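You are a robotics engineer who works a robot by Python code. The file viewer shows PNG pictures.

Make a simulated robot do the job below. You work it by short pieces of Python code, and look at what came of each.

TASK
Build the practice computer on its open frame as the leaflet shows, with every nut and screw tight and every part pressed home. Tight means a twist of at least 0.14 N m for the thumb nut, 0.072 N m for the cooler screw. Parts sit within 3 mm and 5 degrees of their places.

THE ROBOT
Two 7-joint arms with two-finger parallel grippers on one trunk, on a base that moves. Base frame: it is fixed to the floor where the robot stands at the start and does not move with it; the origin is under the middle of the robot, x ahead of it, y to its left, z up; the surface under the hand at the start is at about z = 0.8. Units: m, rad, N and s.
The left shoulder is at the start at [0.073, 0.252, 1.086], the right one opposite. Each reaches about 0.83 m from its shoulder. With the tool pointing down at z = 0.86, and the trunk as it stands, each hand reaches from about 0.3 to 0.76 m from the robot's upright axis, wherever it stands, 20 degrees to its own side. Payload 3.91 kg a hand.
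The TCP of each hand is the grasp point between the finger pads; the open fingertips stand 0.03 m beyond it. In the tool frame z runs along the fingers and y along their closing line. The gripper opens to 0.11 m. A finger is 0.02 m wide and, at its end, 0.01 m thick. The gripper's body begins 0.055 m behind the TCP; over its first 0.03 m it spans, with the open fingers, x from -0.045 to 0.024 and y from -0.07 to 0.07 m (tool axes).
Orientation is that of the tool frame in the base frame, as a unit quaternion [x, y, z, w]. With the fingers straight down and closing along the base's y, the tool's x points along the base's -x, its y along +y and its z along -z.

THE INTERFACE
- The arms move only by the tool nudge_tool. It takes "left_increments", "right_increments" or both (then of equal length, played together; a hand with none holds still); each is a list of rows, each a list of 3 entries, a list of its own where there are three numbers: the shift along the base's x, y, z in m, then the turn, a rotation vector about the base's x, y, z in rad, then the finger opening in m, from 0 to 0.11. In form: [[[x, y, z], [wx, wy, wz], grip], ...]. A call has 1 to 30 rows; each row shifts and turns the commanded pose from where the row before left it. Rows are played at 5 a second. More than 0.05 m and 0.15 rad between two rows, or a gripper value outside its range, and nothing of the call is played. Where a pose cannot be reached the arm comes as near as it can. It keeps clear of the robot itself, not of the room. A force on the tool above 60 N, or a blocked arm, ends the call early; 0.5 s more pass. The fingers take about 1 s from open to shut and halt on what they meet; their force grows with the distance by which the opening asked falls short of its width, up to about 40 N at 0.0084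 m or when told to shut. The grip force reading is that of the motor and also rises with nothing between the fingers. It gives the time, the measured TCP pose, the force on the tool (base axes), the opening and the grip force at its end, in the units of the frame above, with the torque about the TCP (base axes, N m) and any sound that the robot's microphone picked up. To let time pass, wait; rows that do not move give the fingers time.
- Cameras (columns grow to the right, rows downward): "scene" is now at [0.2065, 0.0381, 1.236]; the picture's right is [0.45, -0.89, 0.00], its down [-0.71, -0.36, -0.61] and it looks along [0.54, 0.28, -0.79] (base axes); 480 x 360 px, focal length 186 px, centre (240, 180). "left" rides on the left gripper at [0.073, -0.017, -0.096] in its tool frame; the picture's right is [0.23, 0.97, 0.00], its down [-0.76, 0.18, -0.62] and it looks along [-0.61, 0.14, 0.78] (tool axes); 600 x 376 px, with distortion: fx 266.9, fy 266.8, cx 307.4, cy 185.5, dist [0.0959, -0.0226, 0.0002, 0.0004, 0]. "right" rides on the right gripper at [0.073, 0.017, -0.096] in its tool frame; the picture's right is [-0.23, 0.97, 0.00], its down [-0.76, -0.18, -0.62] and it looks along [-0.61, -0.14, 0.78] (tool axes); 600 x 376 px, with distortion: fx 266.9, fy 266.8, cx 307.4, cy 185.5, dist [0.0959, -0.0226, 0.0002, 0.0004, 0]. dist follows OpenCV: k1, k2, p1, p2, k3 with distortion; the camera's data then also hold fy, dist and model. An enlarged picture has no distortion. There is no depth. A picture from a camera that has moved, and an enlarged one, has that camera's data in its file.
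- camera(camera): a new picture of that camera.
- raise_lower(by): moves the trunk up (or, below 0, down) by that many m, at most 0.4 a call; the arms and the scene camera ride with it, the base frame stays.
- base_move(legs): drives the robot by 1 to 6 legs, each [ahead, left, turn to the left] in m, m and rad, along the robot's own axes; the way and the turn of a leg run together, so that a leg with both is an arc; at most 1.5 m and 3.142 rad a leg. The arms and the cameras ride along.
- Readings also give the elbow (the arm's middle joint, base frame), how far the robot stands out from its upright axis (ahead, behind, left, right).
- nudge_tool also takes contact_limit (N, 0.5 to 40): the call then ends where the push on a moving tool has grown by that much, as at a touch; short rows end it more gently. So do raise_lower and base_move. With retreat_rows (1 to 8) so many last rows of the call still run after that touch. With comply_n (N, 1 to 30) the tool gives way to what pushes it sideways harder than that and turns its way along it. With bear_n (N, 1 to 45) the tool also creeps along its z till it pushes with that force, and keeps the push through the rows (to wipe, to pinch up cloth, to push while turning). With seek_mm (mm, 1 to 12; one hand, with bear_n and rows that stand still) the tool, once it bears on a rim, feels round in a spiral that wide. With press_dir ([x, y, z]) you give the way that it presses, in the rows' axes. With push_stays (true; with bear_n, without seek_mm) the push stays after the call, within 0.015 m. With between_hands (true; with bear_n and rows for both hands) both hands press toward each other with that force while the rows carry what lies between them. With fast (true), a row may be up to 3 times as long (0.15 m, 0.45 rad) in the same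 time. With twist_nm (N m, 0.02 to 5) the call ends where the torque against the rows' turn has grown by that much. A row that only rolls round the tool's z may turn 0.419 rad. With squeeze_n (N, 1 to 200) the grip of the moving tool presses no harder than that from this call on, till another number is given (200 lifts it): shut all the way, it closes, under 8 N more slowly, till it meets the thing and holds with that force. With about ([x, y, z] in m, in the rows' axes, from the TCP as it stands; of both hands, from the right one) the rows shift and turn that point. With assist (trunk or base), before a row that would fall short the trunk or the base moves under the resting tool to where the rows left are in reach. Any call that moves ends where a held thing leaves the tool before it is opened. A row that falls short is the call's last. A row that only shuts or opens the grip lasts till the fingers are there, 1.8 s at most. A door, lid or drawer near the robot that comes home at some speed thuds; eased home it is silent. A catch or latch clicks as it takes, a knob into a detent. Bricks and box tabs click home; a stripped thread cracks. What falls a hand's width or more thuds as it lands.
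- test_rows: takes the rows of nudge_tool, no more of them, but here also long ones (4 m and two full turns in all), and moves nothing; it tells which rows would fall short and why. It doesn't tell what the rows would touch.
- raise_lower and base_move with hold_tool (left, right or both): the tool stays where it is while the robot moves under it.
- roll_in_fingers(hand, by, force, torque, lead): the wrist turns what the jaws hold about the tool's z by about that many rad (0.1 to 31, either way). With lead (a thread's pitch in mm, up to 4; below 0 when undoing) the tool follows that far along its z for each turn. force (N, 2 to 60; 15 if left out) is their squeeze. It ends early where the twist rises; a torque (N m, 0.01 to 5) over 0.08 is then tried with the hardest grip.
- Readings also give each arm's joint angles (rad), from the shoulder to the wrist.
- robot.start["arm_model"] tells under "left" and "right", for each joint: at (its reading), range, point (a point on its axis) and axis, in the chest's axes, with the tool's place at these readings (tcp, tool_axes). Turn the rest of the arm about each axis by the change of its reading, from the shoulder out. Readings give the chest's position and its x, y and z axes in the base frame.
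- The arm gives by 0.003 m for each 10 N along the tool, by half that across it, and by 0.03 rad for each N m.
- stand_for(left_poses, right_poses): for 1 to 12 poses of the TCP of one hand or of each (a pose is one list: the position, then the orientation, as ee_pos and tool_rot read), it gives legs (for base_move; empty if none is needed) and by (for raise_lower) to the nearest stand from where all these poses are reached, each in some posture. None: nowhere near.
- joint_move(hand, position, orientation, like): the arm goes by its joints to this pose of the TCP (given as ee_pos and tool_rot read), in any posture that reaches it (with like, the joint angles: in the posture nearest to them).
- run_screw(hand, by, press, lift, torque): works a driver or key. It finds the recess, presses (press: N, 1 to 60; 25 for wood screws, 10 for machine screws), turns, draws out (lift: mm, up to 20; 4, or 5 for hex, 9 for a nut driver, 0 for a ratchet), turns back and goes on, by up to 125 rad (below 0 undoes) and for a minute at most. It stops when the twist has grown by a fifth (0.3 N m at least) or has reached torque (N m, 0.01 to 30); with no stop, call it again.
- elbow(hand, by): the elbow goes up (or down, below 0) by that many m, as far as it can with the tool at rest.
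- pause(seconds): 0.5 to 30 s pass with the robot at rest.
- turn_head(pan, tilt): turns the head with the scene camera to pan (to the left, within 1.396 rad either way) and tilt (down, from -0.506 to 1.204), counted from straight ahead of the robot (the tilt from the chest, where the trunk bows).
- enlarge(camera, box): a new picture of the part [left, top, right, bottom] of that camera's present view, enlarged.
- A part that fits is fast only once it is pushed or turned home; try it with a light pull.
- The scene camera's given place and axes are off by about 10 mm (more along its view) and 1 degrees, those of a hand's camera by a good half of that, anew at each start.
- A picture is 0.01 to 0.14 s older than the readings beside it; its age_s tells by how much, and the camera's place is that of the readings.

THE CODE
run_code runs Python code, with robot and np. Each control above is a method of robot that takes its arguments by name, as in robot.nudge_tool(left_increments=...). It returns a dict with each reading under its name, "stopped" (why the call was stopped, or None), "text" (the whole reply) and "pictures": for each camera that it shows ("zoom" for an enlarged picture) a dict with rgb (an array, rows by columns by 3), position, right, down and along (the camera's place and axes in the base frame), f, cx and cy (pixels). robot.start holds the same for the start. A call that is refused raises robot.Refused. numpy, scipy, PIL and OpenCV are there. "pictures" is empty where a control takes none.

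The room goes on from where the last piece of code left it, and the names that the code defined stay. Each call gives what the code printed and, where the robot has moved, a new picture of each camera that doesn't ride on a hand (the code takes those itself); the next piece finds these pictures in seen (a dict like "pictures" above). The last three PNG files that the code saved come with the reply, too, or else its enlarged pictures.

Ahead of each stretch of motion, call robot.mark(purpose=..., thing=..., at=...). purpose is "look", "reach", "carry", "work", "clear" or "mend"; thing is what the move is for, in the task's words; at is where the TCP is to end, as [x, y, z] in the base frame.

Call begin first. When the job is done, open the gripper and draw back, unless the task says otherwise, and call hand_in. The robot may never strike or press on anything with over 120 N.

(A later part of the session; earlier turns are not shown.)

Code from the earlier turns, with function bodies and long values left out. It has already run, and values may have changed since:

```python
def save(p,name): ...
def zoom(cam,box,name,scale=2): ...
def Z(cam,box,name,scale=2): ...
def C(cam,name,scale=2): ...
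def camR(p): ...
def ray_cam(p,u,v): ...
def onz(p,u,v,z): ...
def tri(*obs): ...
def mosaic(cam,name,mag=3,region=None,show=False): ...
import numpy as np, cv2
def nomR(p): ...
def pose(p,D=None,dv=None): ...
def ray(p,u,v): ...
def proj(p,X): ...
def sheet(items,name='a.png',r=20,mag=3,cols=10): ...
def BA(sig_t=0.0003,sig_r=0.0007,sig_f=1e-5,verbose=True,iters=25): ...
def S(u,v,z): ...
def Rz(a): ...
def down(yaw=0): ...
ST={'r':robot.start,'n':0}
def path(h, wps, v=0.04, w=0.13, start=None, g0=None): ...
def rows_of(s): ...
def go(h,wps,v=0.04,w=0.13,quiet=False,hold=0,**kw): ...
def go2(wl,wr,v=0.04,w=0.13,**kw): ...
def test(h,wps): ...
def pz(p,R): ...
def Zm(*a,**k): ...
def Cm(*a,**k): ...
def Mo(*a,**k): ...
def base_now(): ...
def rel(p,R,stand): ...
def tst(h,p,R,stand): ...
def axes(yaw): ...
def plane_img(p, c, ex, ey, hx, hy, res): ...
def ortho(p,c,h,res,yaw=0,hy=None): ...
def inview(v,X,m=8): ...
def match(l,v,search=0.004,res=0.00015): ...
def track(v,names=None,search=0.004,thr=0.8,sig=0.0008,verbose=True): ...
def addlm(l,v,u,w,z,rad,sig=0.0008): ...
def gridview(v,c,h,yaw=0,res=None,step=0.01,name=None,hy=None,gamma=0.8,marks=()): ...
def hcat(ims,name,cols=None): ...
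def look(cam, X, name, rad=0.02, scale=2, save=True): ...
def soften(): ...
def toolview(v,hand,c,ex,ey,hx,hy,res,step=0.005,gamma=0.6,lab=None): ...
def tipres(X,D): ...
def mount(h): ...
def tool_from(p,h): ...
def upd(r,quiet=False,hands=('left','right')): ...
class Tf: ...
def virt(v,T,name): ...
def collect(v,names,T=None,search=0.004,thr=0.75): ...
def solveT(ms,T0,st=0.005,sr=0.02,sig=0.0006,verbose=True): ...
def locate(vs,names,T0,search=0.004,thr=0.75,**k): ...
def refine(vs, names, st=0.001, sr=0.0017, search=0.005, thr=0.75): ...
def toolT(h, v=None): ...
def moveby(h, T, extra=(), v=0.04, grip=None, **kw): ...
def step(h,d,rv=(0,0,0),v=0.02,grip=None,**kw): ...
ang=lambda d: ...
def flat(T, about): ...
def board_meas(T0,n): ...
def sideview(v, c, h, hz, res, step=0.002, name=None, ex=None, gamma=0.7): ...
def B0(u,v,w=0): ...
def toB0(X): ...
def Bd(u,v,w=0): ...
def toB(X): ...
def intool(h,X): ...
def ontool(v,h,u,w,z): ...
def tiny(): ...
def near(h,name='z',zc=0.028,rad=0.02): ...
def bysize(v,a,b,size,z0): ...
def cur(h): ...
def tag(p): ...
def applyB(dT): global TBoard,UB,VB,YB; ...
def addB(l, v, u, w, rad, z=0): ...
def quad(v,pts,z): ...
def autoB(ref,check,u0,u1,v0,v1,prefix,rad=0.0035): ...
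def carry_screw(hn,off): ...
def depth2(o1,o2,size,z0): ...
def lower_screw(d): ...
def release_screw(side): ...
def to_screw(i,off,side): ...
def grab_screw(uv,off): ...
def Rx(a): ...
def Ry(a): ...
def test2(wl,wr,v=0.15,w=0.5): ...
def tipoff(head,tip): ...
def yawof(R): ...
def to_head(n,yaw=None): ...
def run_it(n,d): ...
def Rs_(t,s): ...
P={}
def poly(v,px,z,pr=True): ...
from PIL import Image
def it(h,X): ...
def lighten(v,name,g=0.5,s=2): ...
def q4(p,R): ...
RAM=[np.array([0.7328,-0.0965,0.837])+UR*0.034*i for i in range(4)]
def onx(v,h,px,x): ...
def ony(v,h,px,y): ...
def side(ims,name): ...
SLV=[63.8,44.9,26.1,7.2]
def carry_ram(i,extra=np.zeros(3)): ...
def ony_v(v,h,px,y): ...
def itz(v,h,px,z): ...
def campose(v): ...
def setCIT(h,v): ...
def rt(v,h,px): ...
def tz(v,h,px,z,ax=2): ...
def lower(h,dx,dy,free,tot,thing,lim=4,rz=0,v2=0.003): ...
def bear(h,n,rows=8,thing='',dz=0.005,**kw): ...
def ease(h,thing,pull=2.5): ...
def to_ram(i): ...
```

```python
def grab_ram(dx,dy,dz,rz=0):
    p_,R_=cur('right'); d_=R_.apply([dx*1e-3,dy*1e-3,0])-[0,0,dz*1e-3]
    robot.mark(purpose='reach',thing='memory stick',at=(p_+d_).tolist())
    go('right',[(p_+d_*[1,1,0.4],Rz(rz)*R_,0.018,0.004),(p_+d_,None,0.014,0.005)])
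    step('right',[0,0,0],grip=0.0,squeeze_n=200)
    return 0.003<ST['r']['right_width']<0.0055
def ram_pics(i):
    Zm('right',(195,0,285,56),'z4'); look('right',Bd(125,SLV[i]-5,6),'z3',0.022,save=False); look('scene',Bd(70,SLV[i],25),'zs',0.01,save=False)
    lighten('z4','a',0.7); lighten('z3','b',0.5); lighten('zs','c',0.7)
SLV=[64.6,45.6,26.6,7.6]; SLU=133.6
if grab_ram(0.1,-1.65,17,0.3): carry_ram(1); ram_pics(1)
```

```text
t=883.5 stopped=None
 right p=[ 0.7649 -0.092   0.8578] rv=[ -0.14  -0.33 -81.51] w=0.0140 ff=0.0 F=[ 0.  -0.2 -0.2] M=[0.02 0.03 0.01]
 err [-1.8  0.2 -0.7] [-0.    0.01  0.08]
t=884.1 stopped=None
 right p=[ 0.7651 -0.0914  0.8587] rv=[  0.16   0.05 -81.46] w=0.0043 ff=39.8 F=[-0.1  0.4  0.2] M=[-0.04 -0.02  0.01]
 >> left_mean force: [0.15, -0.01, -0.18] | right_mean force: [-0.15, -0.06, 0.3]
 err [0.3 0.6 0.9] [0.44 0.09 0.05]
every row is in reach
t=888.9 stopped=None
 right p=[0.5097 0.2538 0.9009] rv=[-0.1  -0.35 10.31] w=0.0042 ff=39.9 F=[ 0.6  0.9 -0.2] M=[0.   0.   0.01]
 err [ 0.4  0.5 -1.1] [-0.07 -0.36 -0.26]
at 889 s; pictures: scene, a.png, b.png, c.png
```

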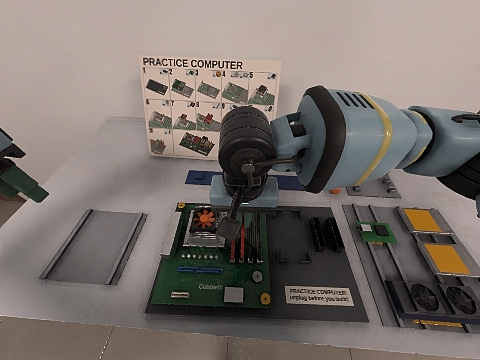

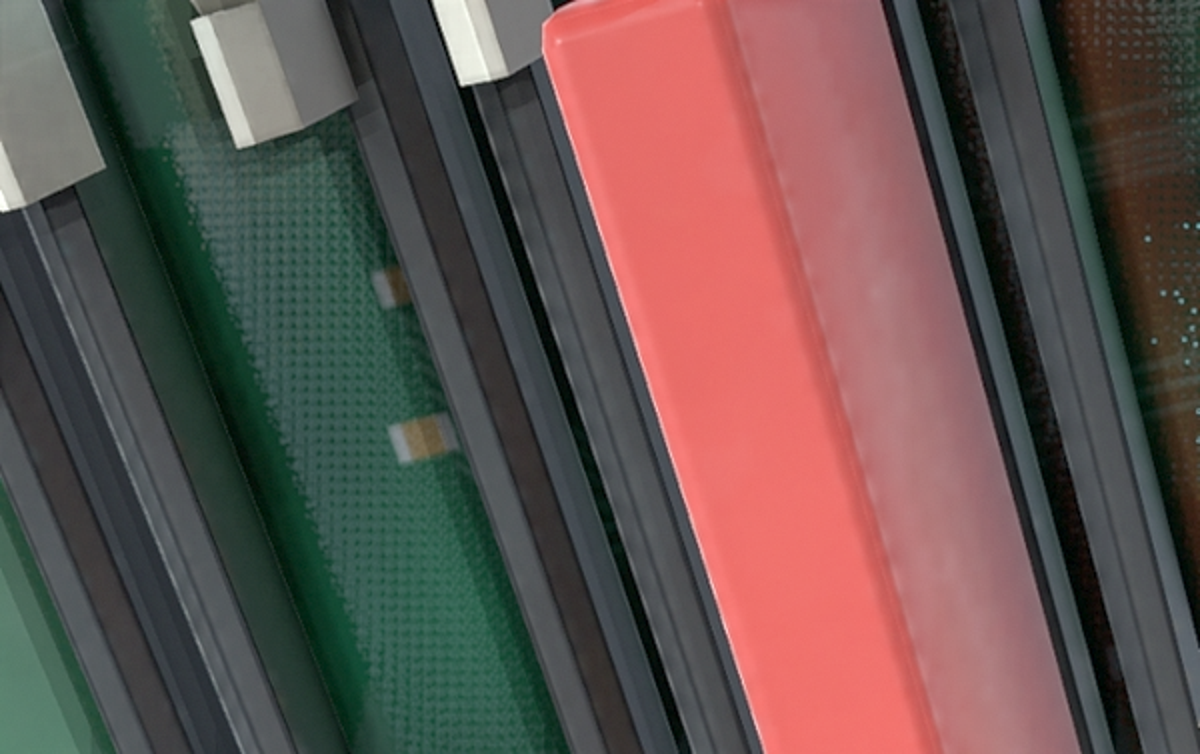

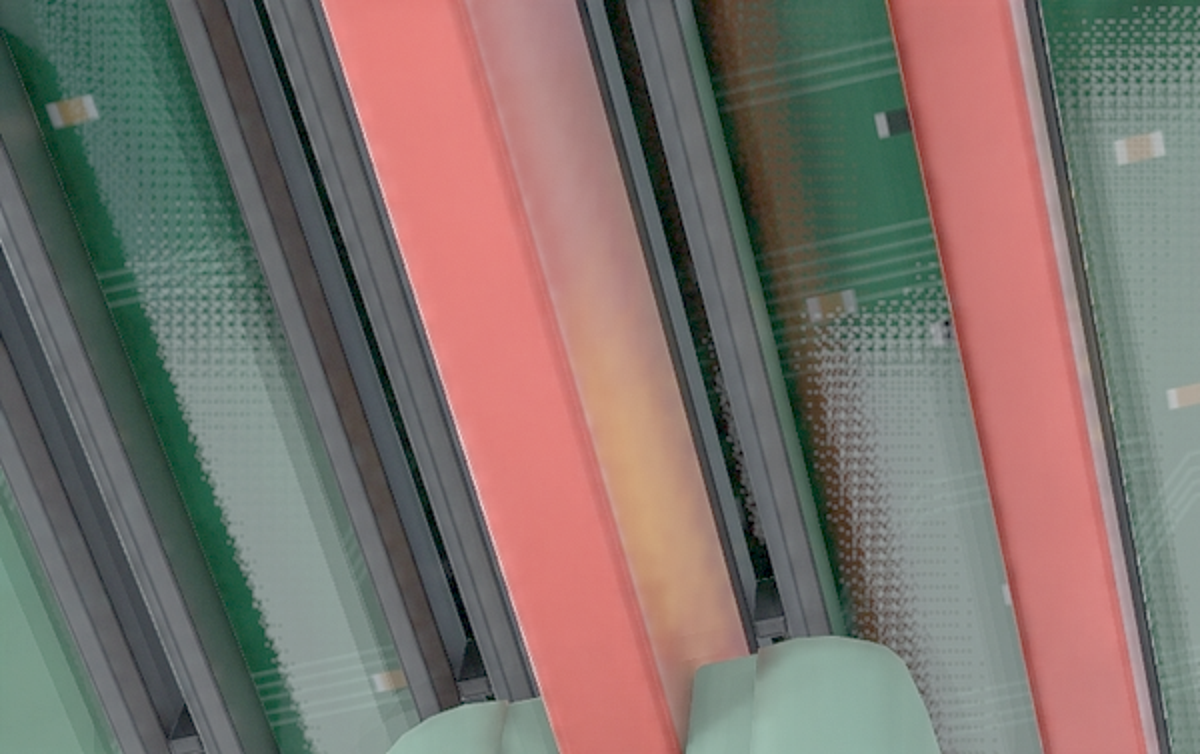

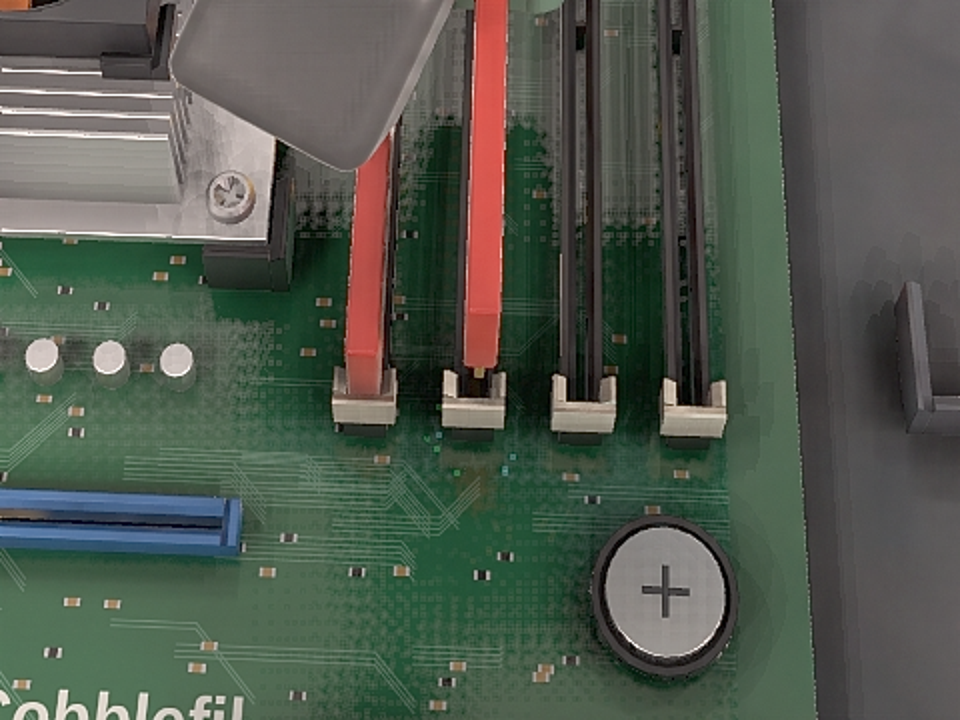

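```python
for z in (70,71,72):
    print('key',z,[tz('z3','right',q,z) for q in [(185,745),(474,688),(770,628)]],'cheek',[tz('z4','right',q,z-10.3) for q in [(238,149),(192,17),(460,86),(490,81)]])
print('stick',[tz('z4','right',q,22.5) for q in [(545,22),(590,1),(765,750),(735,50),(935,750)]],[tz('z3','right',q,22.5) for q in [(322,3),(556,750),(470,3),(672,720)]])
print('hs bottom',[tz('z3','right',q,2.7,1) for q in [(577,3),(750,650)]])
print('seated',[tz('z3','right',q,44) for q in [(889,3),(1010,3),(1043,750),(1145,750)]])
```

```text
key 70 [array([ -7.21, -36.61,  70.  ]), array([ -7.31, -17.78,  70.  ]), array([-7.3 ,  1.04, 70.  ])] cheek [array([ 63.03, -23.3 ,  59.7 ]), array([ 67.14, -23.21,  59.7 ]), array([ 63.13, -14.6 ,  59.7 ]), array([ 63.04, -13.48,  59.7 ])]
key 71 [array([ -7.67, -36.98,  71.  ]), array([ -7.77, -18.03,  71.  ]), array([-7.77,  0.89, 71.  ])] cheek [array([ 62.98, -23.61,  60.7 ]), array([ 67.12, -23.52,  60.7 ]), array([ 63.08, -14.86,  60.7 ]), array([ 62.99, -13.73,  60.7 ])]
key 72 [array([ -8.14, -37.35,  72.  ]), array([ -8.24, -18.29,  72.  ]), array([-8.23,  0.75, 72.  ])] cheek [array([ 62.93, -23.91,  61.7 ]), array([ 67.1 , -23.82,  61.7 ]), array([ 63.03, -15.11,  61.7 ]), array([ 62.94, -13.97,  61.7 ])]
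stick [array([65.81, -2.3 , 22.5 ]), array([66.  , -0.92, 22.5 ]), array([46.78, -2.64, 22.5 ]), array([64.08,  2.58, 22.5 ]), array([45.67,  2.46, 22.5 ])] [array([43.54, -2.67, 22.5 ]), array([10.97, -2.87, 22.5 ]), array([42.34,  2.87, 22.5 ]), array([11.3 ,  2.61, 22.5 ])]
hs bottom [array([34.92,  2.7 , 49.58]), array([ 1.29,  2.7 , 49.26])]
seated [array([33.27, 17.32, 44.  ]), array([32.11, 22.66, 44.  ]), array([-5.14, 17.29, 44.  ]), array([-6.29, 22.57, 44.  ])]
at 889 s; pictures: none, as the robot has not moved
```

```python
lower('right',0.0,1.1,6,20,'memory stick',lim=7,rz=0.26)
look('right',Bd(125,SLV[1]-5,6),'z3',0.022,save=False); look('scene',Bd(70,SLV[1],25),'zs',0.01,save=False); lighten('z3','b',0.5); lighten('zs','c',0.7)
```

```text
t=890.6 stopped=stopped in row 6 (right hand): the force on the tool changed by as much as was asked; the commanded pose now lies on the row's line, as far along as the tool got
 right p=[0.5083 0.2544 0.8905] rv=[-0.12 -0.21 10.29] w=0.0042 ff=39.9 F=[-3.  -0.3  0. ] M=[-0.01  0.07  0.01]
 >> stopped in row 6 (right hand): the force on the tool changed by as much as was asked; the commanded pose now lies on the row's line, as far along as the tool got
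 err [-1.2 -0.5  9.6] [-0.03  0.14 -0.28]
went down 10.4
at 891 s; pictures: scene, b.png, c.png
```

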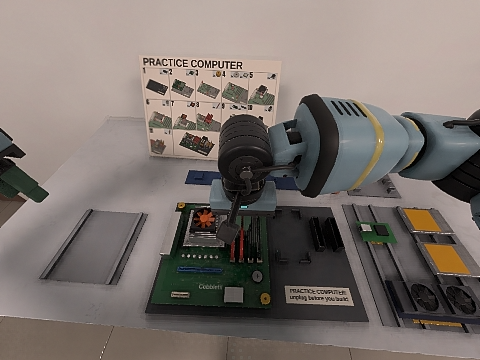

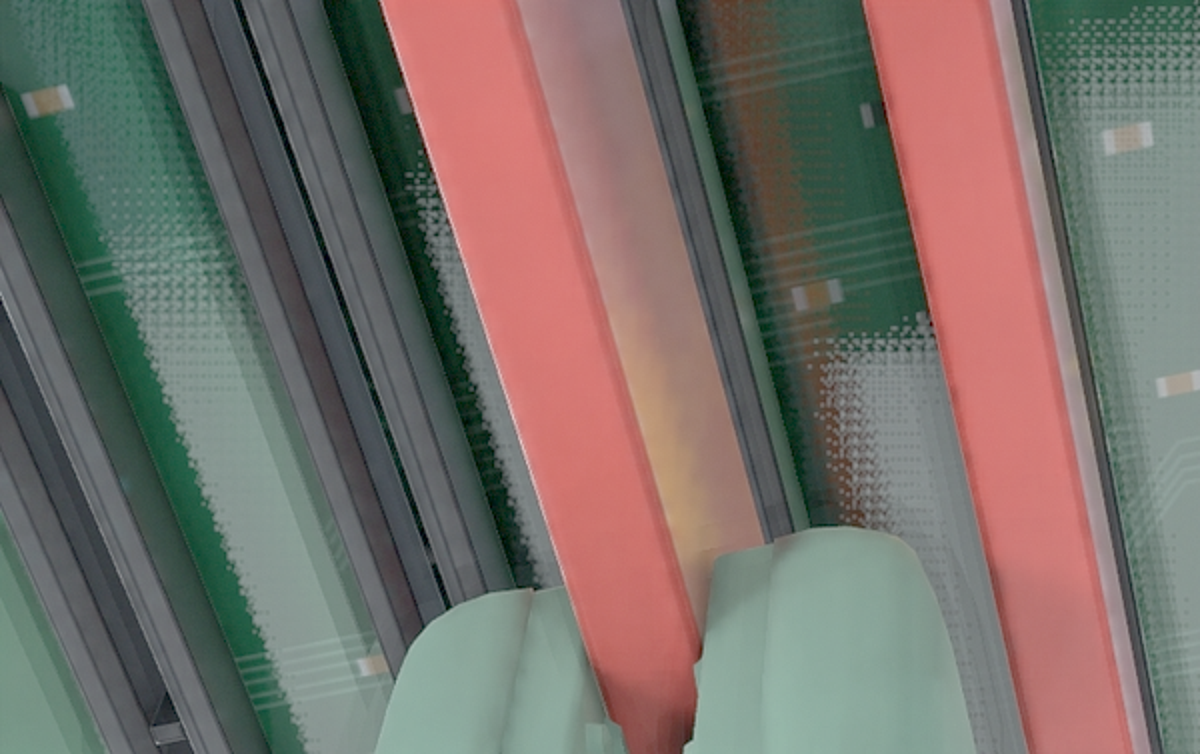

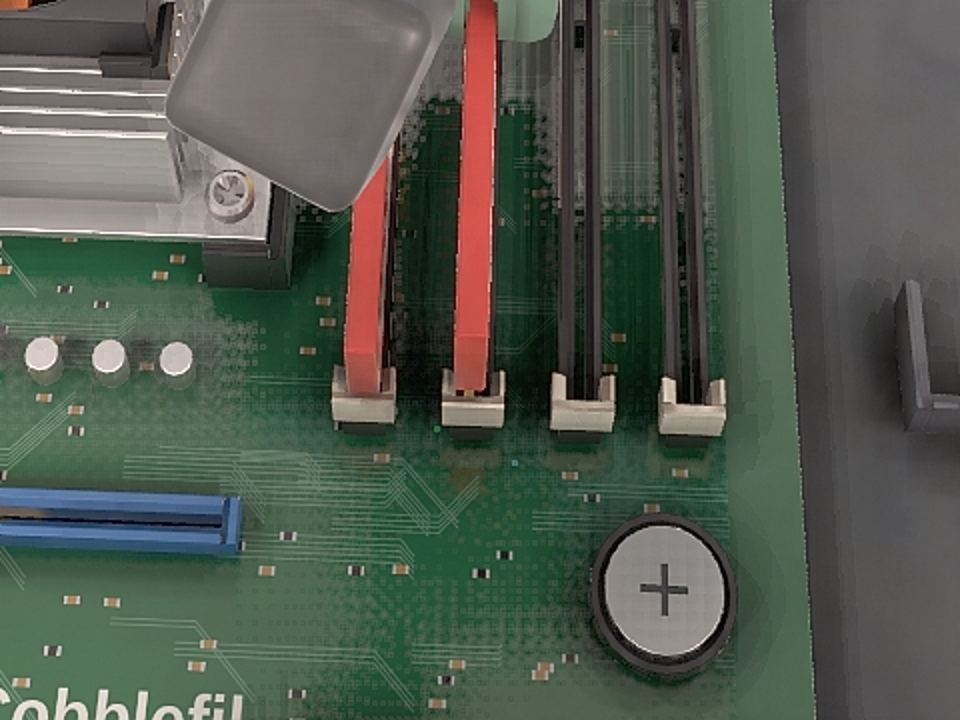

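```python
for z in (60,61,62): print(z,tz('z3','right',(168,733),z), 'slot3 L',tz('z3','right',(141,3),z),tz('z3','right',(399,670),z),'R',tz('z3','right',(296,3),z),'s2 R',tz('z3','right',(657,3),z),tz('z3','right',(795,530),z))
print('stick',[tz('z3','right',q,23.5) for q in [(381,3),(600,690),(516,3),(700,650)]])
Zm('right',(195,0,285,56),'z4'); lighten('z4','a',0.7)
```

```text
60 [ -8.54 -38.72  60.  ] slot3 L [ 33.38 -23.87  60.  ] [ -7.39 -23.18  60.  ] R [ 31.63 -15.84  60.  ] s2 R [27.56  2.86 60.  ] [-3.48  2.87 60.  ]
61 [ -9.04 -39.13  61.  ] slot3 L [ 33.15 -24.18  61.  ] [ -7.89 -23.49  61.  ] R [ 31.39 -16.1   61.  ] s2 R [27.29  2.72 61.  ] [-3.95  2.73 61.  ]
62 [ -9.54 -39.53  62.  ] slot3 L [ 32.91 -24.49  62.  ] [ -8.38 -23.8   62.  ] R [ 31.14 -16.36  62.  ] s2 R [27.01  2.58 62.  ] [-4.42  2.58 62.  ]
stick [array([39.89, -2.92, 23.5 ]), array([ 7.54, -2.94, 23.5 ]), array([38.72,  2.46, 23.5 ]), array([ 8.58,  2.26, 23.5 ])]
at 891 s; pictures: z4.png, a.png
```

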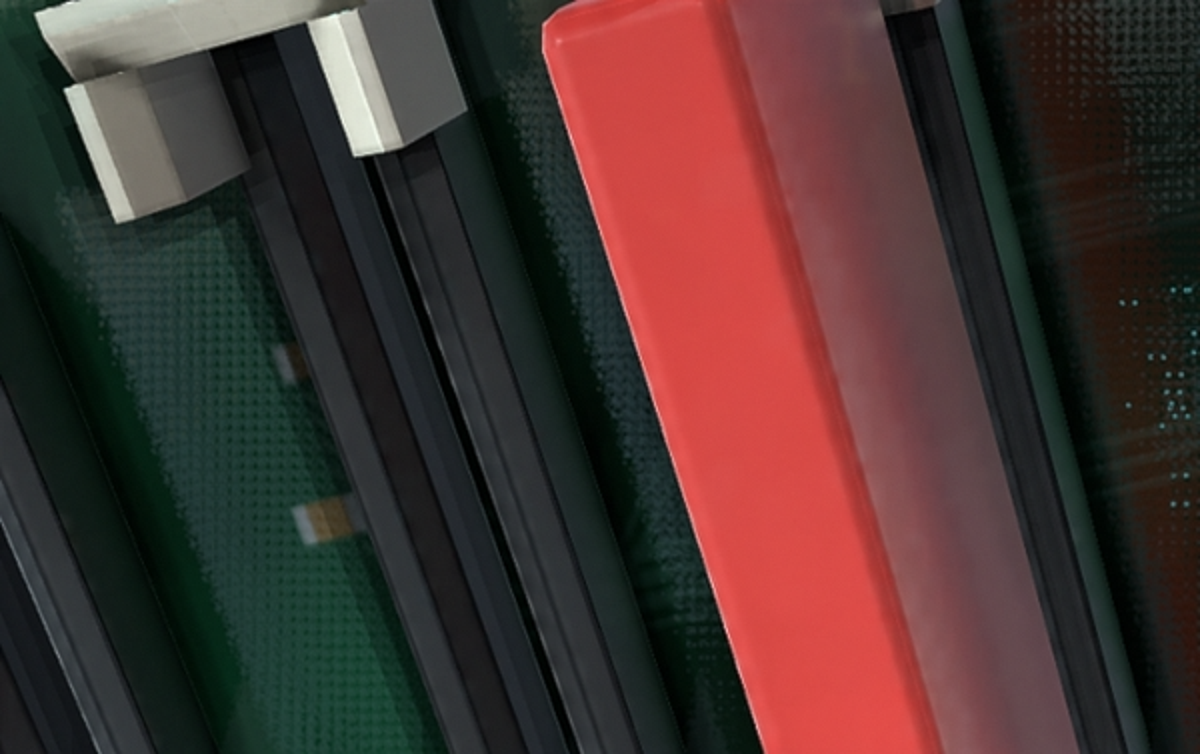

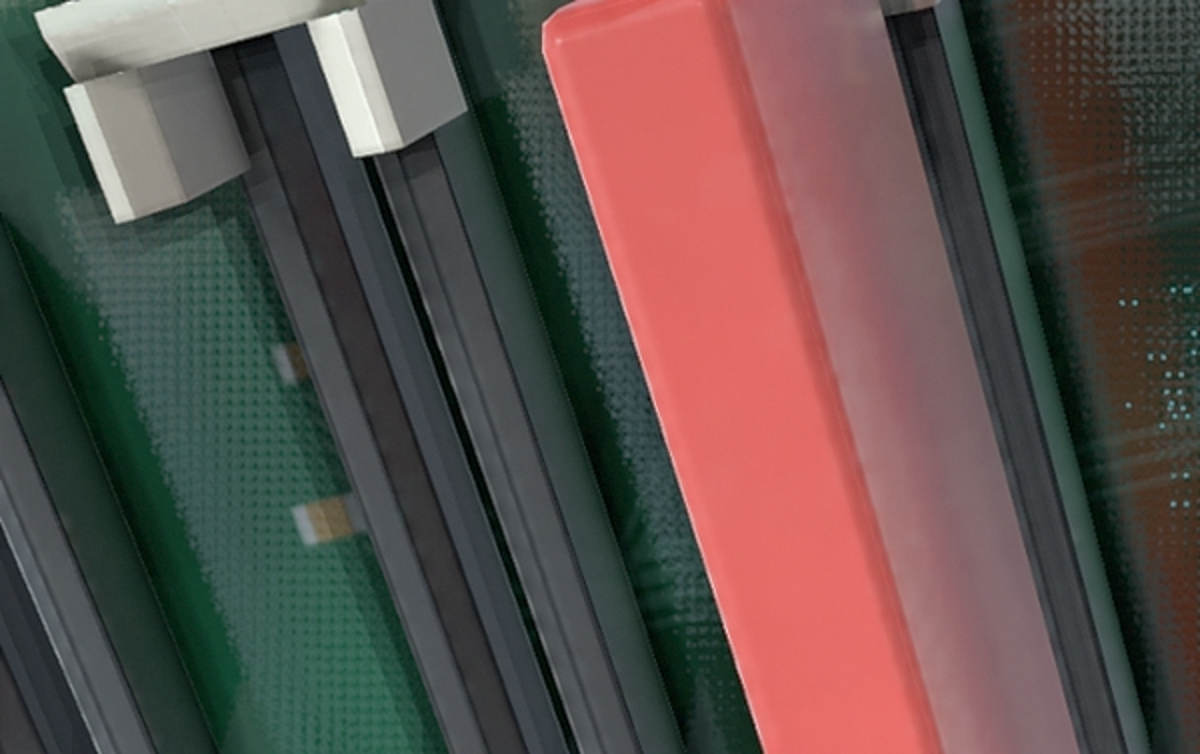

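```python
print([tz('z4','right',q,50.7) for q in [(117,222),(66,88),(355,156),(384,151),(308,22),(40,10)]])
r=upd(robot.pause(seconds=0.6),hands=('right',))
```

```text
[array([ 62.34, -25.56,  50.7 ]), array([ 66.37, -25.52,  50.7 ]), array([ 62.41, -16.65,  50.7 ]), array([ 62.34, -15.61,  50.7 ]), array([ 66.37, -16.65,  50.7 ]), array([ 68.62, -25.38,  50.7 ])]
t=891.2 stopped=None
 right p=[0.5083 0.2544 0.8905] rv=[-0.12 -0.21 10.29] w=0.0042 ff=40.2 F=[-2.9  0.   0.9] M=[-0.04  0.02  0.01]
 >> left_mean force: [0.1, 0.03, -0.05] | right_mean force: [-2.89, -0.45, 0.56]
at 891 s; pictures: scene
```

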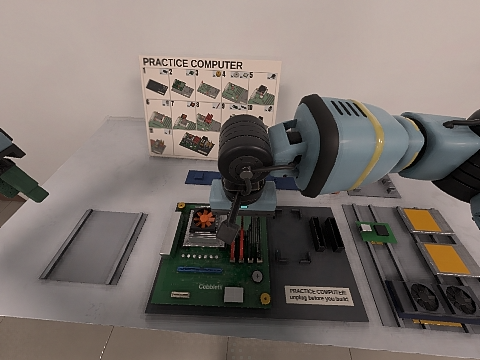

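```python
p_,R_=cur('right'); d_=R_.apply([0.0005,-0.0008,0])
robot.mark(purpose='work',thing='memory stick',at=(p_+d_-[0,0,0.01]).tolist())
r=upd(robot.nudge_tool(right_increments=[[[d_[0],d_[1],0],[0,0,np.radians(0.33)],0.0]]+[[[0,0,0],[0,0,0],0.0]]*5,bear_n=8),hands=('right',))
look('right',Bd(125,SLV[1]-5,6),'z3',0.022,save=False); look('scene',Bd(70,SLV[1],25),'zs',0.01,save=False); lighten('z3','b',0.5); lighten('zs','c',0.7)
```

```text
t=892.5 stopped=None
 right p=[0.5073 0.2542 0.8892] rv=[ 0.05 -0.38 10.83] w=0.0042 ff=40.0 F=[-3.8  0.4  6.2] M=[ 0.02 -0.04 -0.02]
 >> left_mean force: [-0.03, -0.27, -0.18] | right_mean force: [-3.33, 0.21, 5.28]
at 893 s; pictures: scene, b.png, c.png
```

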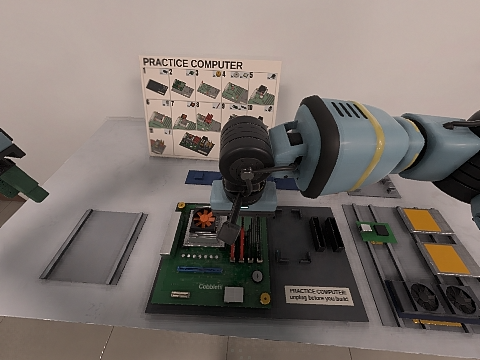

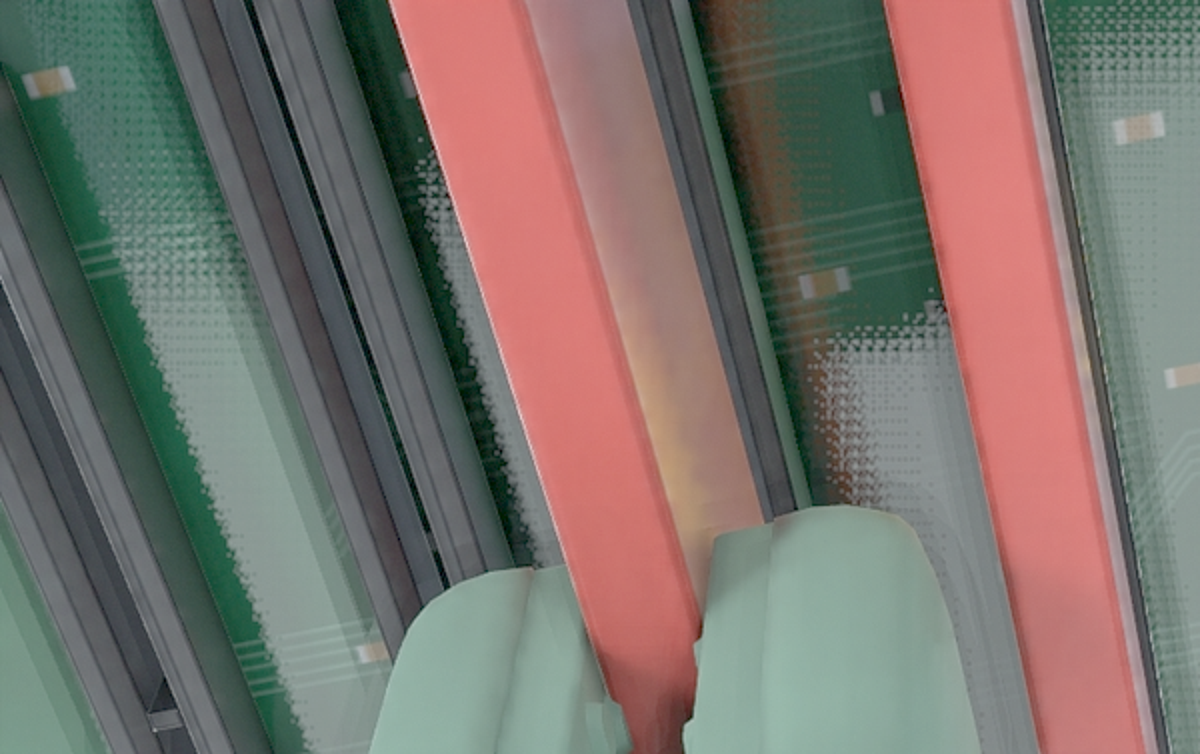

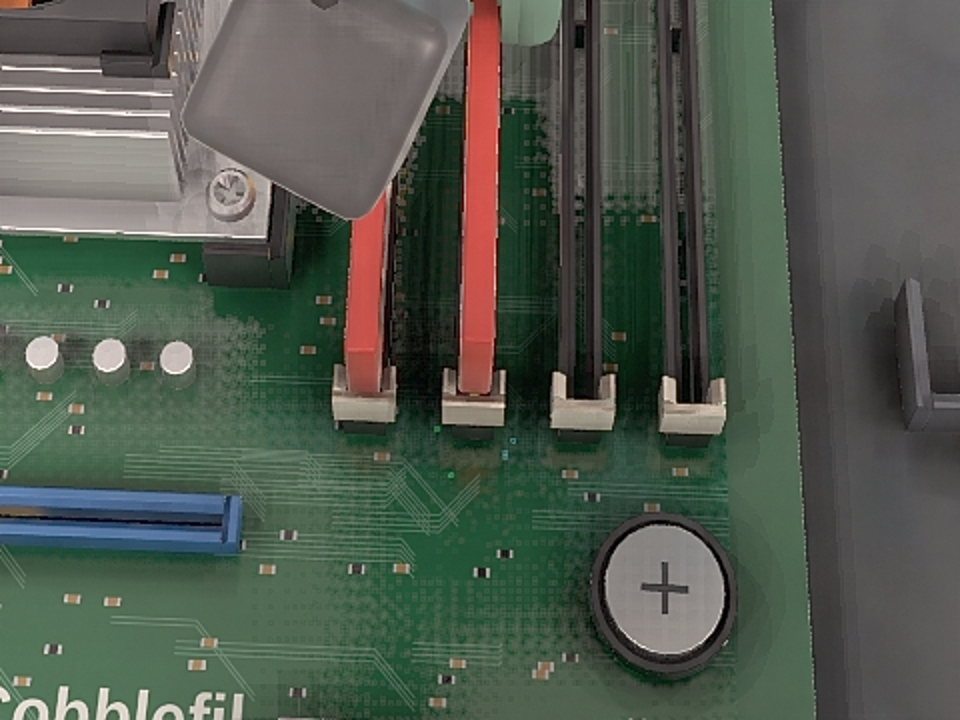

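```python
print('seated',toB(onz('zs',361,349,0.8577)),'held',toB(onz('zs',477,338,0.8657)))
for z in (58.5,59.7): print(z,tz('z3','right',(165,720),z), 'slot3 L',tz('z3','right',(153,3),z),tz('z3','right',(402,640),z),'R',tz('z3','right',(310,3),z),'s2 R',tz('z3','right',(670,3),z),tz('z3','right',(797,508),z))
print('stick',[tz('z3','right',q,23.5) for q in [(390,3),(600,670),(525,3),(700,630)]],'hs bottom',[tz('z3','right',q,2.7,1) for q in [(626,3),(764,520)]])
Zm('right',(195,0,285,56),'z4'); lighten('z4','a',0.7)
```

```text
seated [67.9664 64.6519 35.0537] held [67.659  45.3965 43.0537]
58.5 [ -8.28 -38.5   58.5 ] slot3 L [ 32.59 -23.18  58.5 ] [ -6.11 -22.34  58.5 ] R [ 30.83 -15.09  58.5 ] s2 R [26.79  3.47 58.5 ] [-2.75  3.22 58.5 ]
59.7 [ -8.89 -38.99  59.7 ] slot3 L [ 32.3  -23.55  59.7 ] [ -6.69 -22.71  59.7 ] R [ 30.52 -15.4   59.7 ] s2 R [26.45  3.3  59.7 ] [-3.31  3.05 59.7 ]
stick [array([39.02, -2.83, 23.5 ]), array([ 7.48, -2.95, 23.5 ]), array([37.85,  2.58, 23.5 ]), array([ 8.53,  2.25, 23.5 ])] hs bottom [array([29.96,  2.7 , 48.81]), array([ 1.68,  2.7 , 48.38])]
at 893 s; pictures: z4.png, a.png
```

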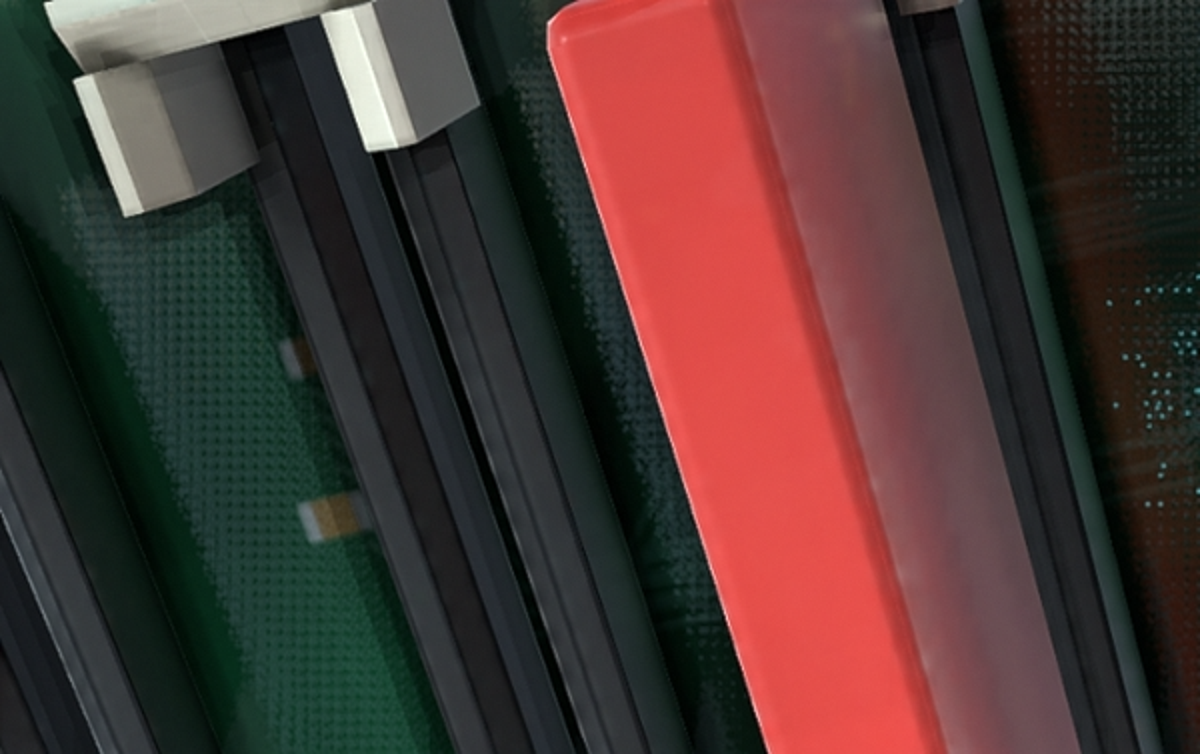

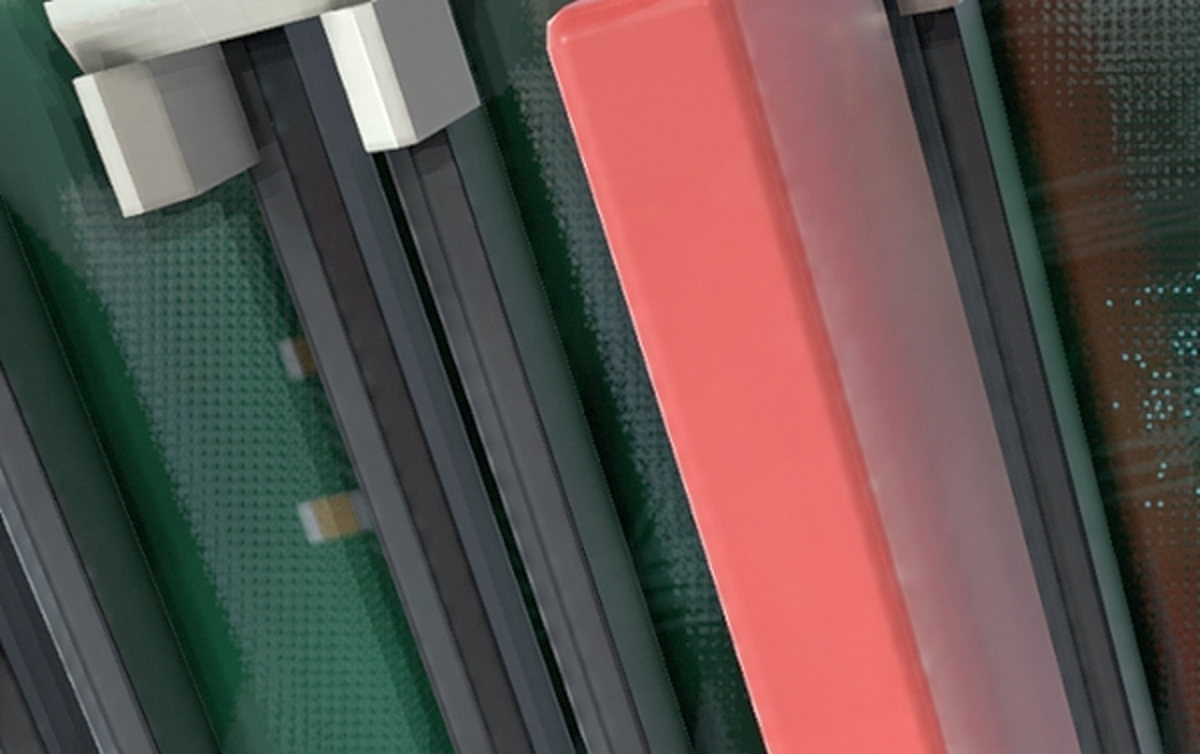

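```python
p_,R_=cur('right'); d_=R_.apply([0.0005,0,0])
robot.mark(purpose='work',thing='memory stick',at=(p_+d_-[0,0,0.008]).tolist())
r=upd(robot.nudge_tool(right_increments=[[[d_[0],d_[1],0],[0,0,0],0.0]]+[[[0,0,0],[0,0,0],0.0]]*8,bear_n=25),hands=('right',))
look('scene',Bd(70,SLV[1],25),'zs',0.01,save=False); lighten('zs','c',0.7)
```

```text
t=894.5 stopped=None
 right p=[0.5088 0.2535 0.8809] rv=[ 0.11  0.16 10.57] w=0.0042 ff=40.5 F=[-0.1 -1.4 24.5] M=[-0.14  0.33 -0.11]
 >> left_mean force: [-0.12, -0.18, 0.12] | right_mean force: [-0.66, -2.05, 19.69] | heard: snap
at 895 s; pictures: scene, c.png
```

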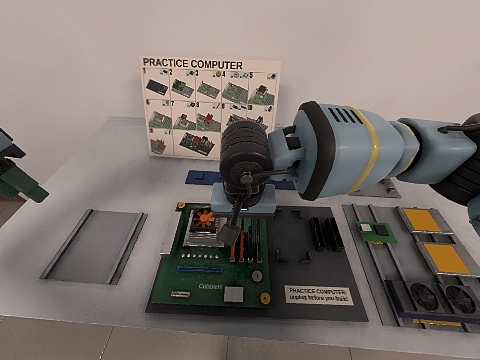

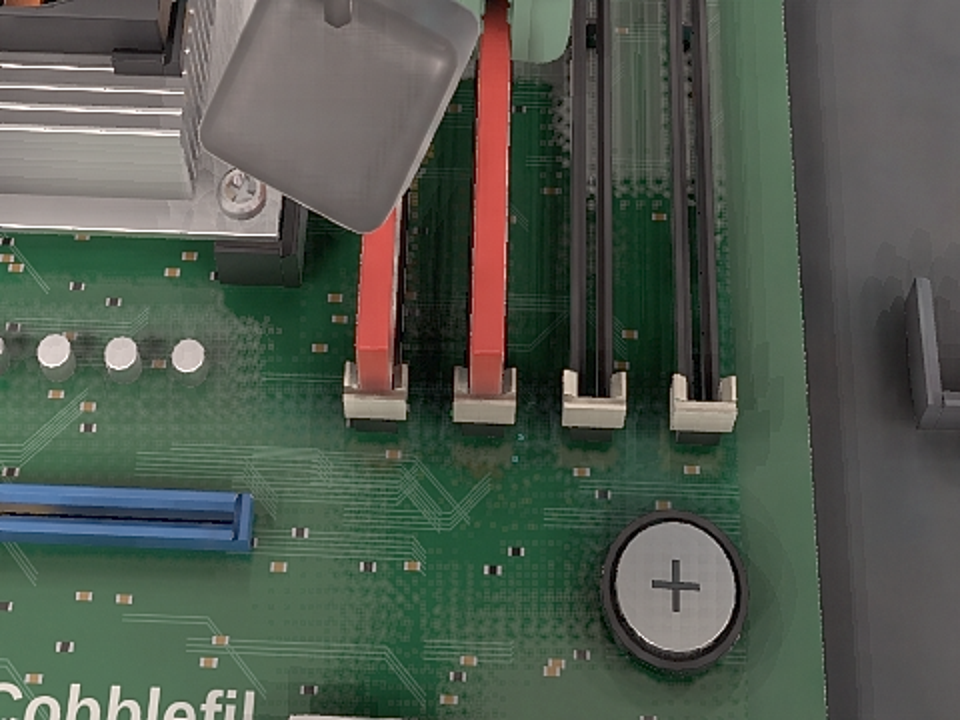

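```python
def ease(h,thing,pull=2.5,k=0.00041):
    p_,R_=cur(h); F=np.array(ST['r'][h+'_wrist_force']); robot.mark(purpose='work',thing=thing,at=p_.tolist())
    d_=np.array([0.0001*F[0],0.0001*F[1],k*(F[2]+pull)])
    step(h,d_,v=0.0035,hold=2); print('moved',((cur(h)[0]-p_)*1000).round(1))
    return abs(cur(h)[0][2]-p_[2])<0.0018
if ease('right','memory stick'): to_ram(2); look('scene',Bd(135,45,15),'zs',0.085)
```

```text
t=895.8 stopped=None
 right p=[0.5088 0.2539 0.8807] rv=[-0.06  0.09 10.62] w=0.0042 ff=39.6 F=[0.4 0.1 0. ] M=[ 0.01  0.16 -0.08]
 >> left_mean force: [0.05, 0.19, 0.29] | right_mean force: [-0.22, 0.44, -0.9]
 err [  0.    0.5 -11.3] [-0.17 -0.09  0.05]
moved [ 0.   0.3 -0.2]
every row is in reach
t=900.9 stopped=None
 right p=[ 0.7976 -0.0888  0.8761] rv=[ -0.     0.37 -82.17] w=0.0201 ff=0.1 F=[ 0.   0.1 -0.4] M=[0.01 0.01 0.03]
 err [-2.5 -1.7  0.1] [ 0.22  0.26 -0.17]
at 901 s; pictures: scene, tiny.png, a.png, zs.png
```

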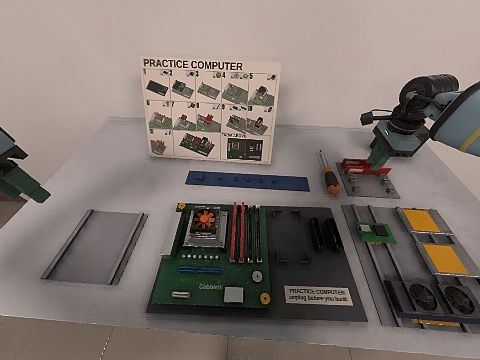

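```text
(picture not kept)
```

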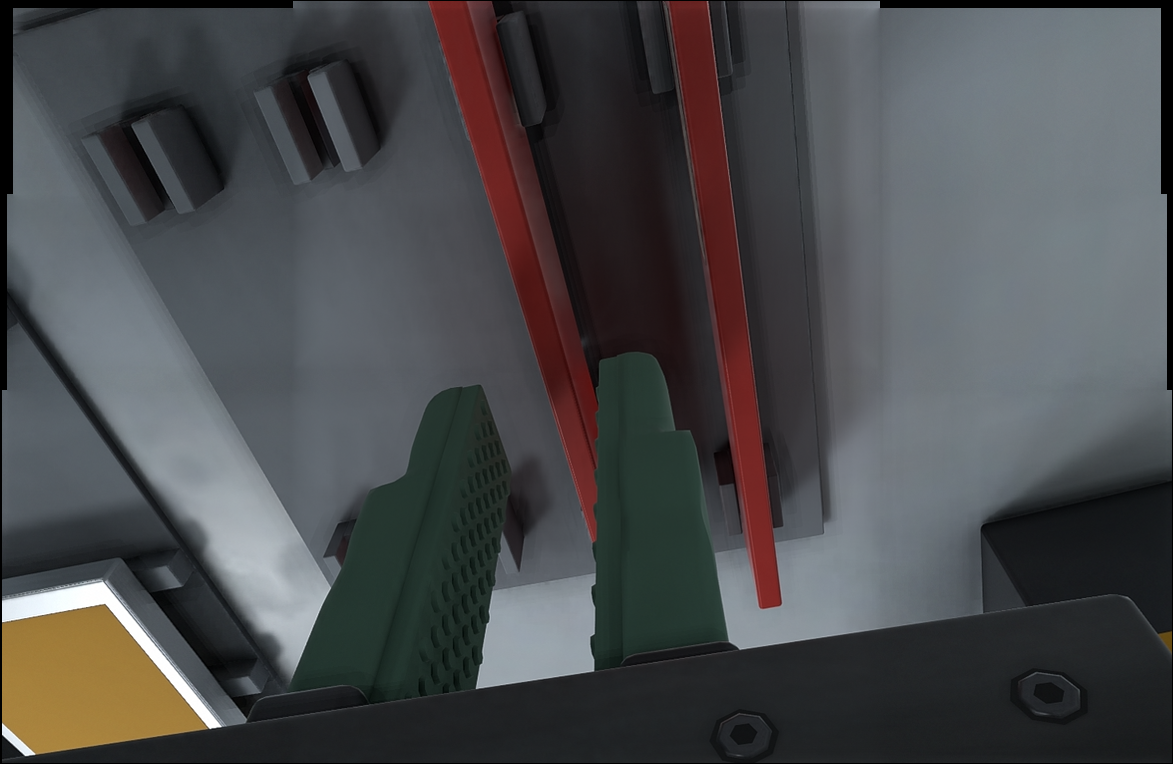

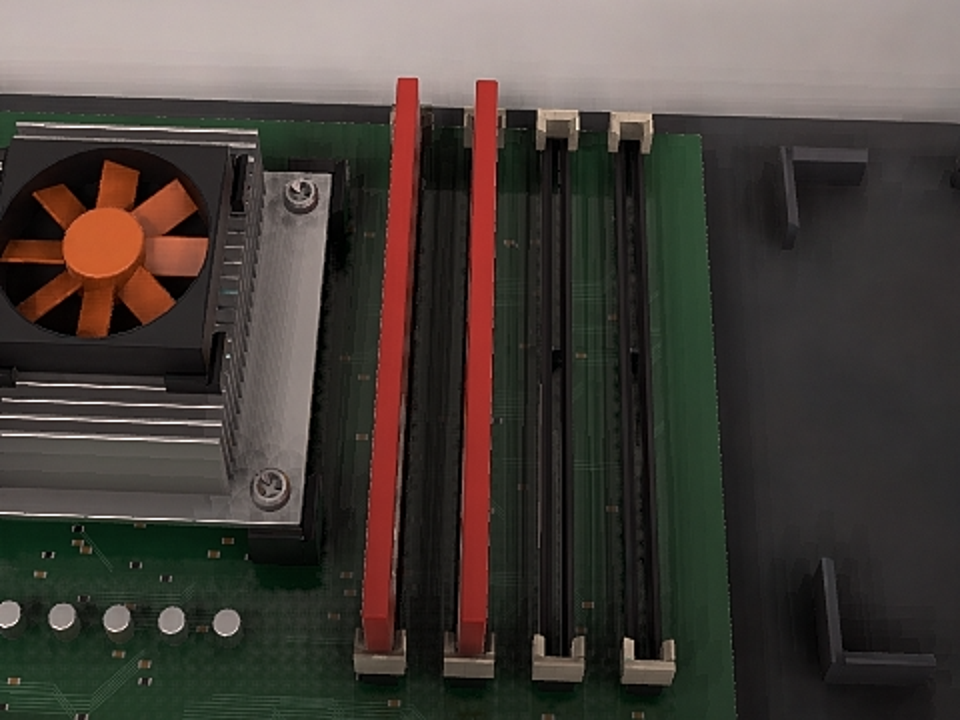

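```python
for z in (39,40): print(z,[tz('Rg','right',q,z) for q in [(770,607),(431,3),(468,3),(669,3),(708,3),(593,540),(543,380),(571,380)]])
```

```text
39 [array([-64.16,  35.27,  39.  ]), array([64.89, -1.54, 39.  ]), array([63.76,  3.62, 39.  ]), array([57.65, 31.68, 39.  ]), array([56.47, 37.13, 39.  ]), array([-35.65,  -0.91,  39.  ]), array([ 4.1 , -1.48, 39.  ]), array([ 2.98,  3.7 , 39.  ])]
40 [array([-65.14,  35.34,  40.  ]), array([64.84, -1.74, 40.  ]), array([63.71,  3.46, 40.  ]), array([57.56, 31.73, 40.  ]), array([56.36, 37.21, 40.  ]), array([-36.42,  -1.1 ,  40.  ]), array([ 3.62, -1.67, 40.  ]), array([ 2.48,  3.54, 40.  ])]
at 901 s; pictures: none, as the robot has not moved
```

```python
SLV=[64.6,45.6,26.6,7.6]; SLU=133.4
if grab_ram(1.0,1.0,17.6,0.25): carry_ram(2); ram_pics(2)
```

```text
t=902.5 stopped=None
 right p=[ 0.8005 -0.0877  0.8584] rv=[  0.06   0.39 -82.09] w=0.0143 ff=0.0 F=[-0.4  0.4 -0.1] M=[0.   0.01 0.01]
 err [ 2. -0. -0.] [ 0.06 -0.03 -0.18]
t=903.1 stopped=None
 right p=[ 0.8003 -0.0877  0.8583] rv=[  0.04   0.42 -82.03] w=0.0043 ff=40.1 F=[ 0.4  0.2 -0.2] M=[ 0.05 -0.03  0.02]
 >> left_mean force: [-0.13, -0.46, 0.03] | right_mean force: [-0.01, -0.14, -0.34]
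 err [-0.2  0.  -0.1] [0.01 0.03 0.06]
every row is in reach
t=908.0 stopped=None
 right p=[0.5124 0.2378 0.9013] rv=[ 0.26  0.02 10.46] w=0.0042 ff=40.1 F=[-1.2  0.2 -0.1] M=[ 0.01 -0.01 -0.01]
 err [-0.2  3.2 -0.7] [ 0.26  0.04 -0.11]
at 908 s; pictures: scene, a.png, b.png, c.png
```

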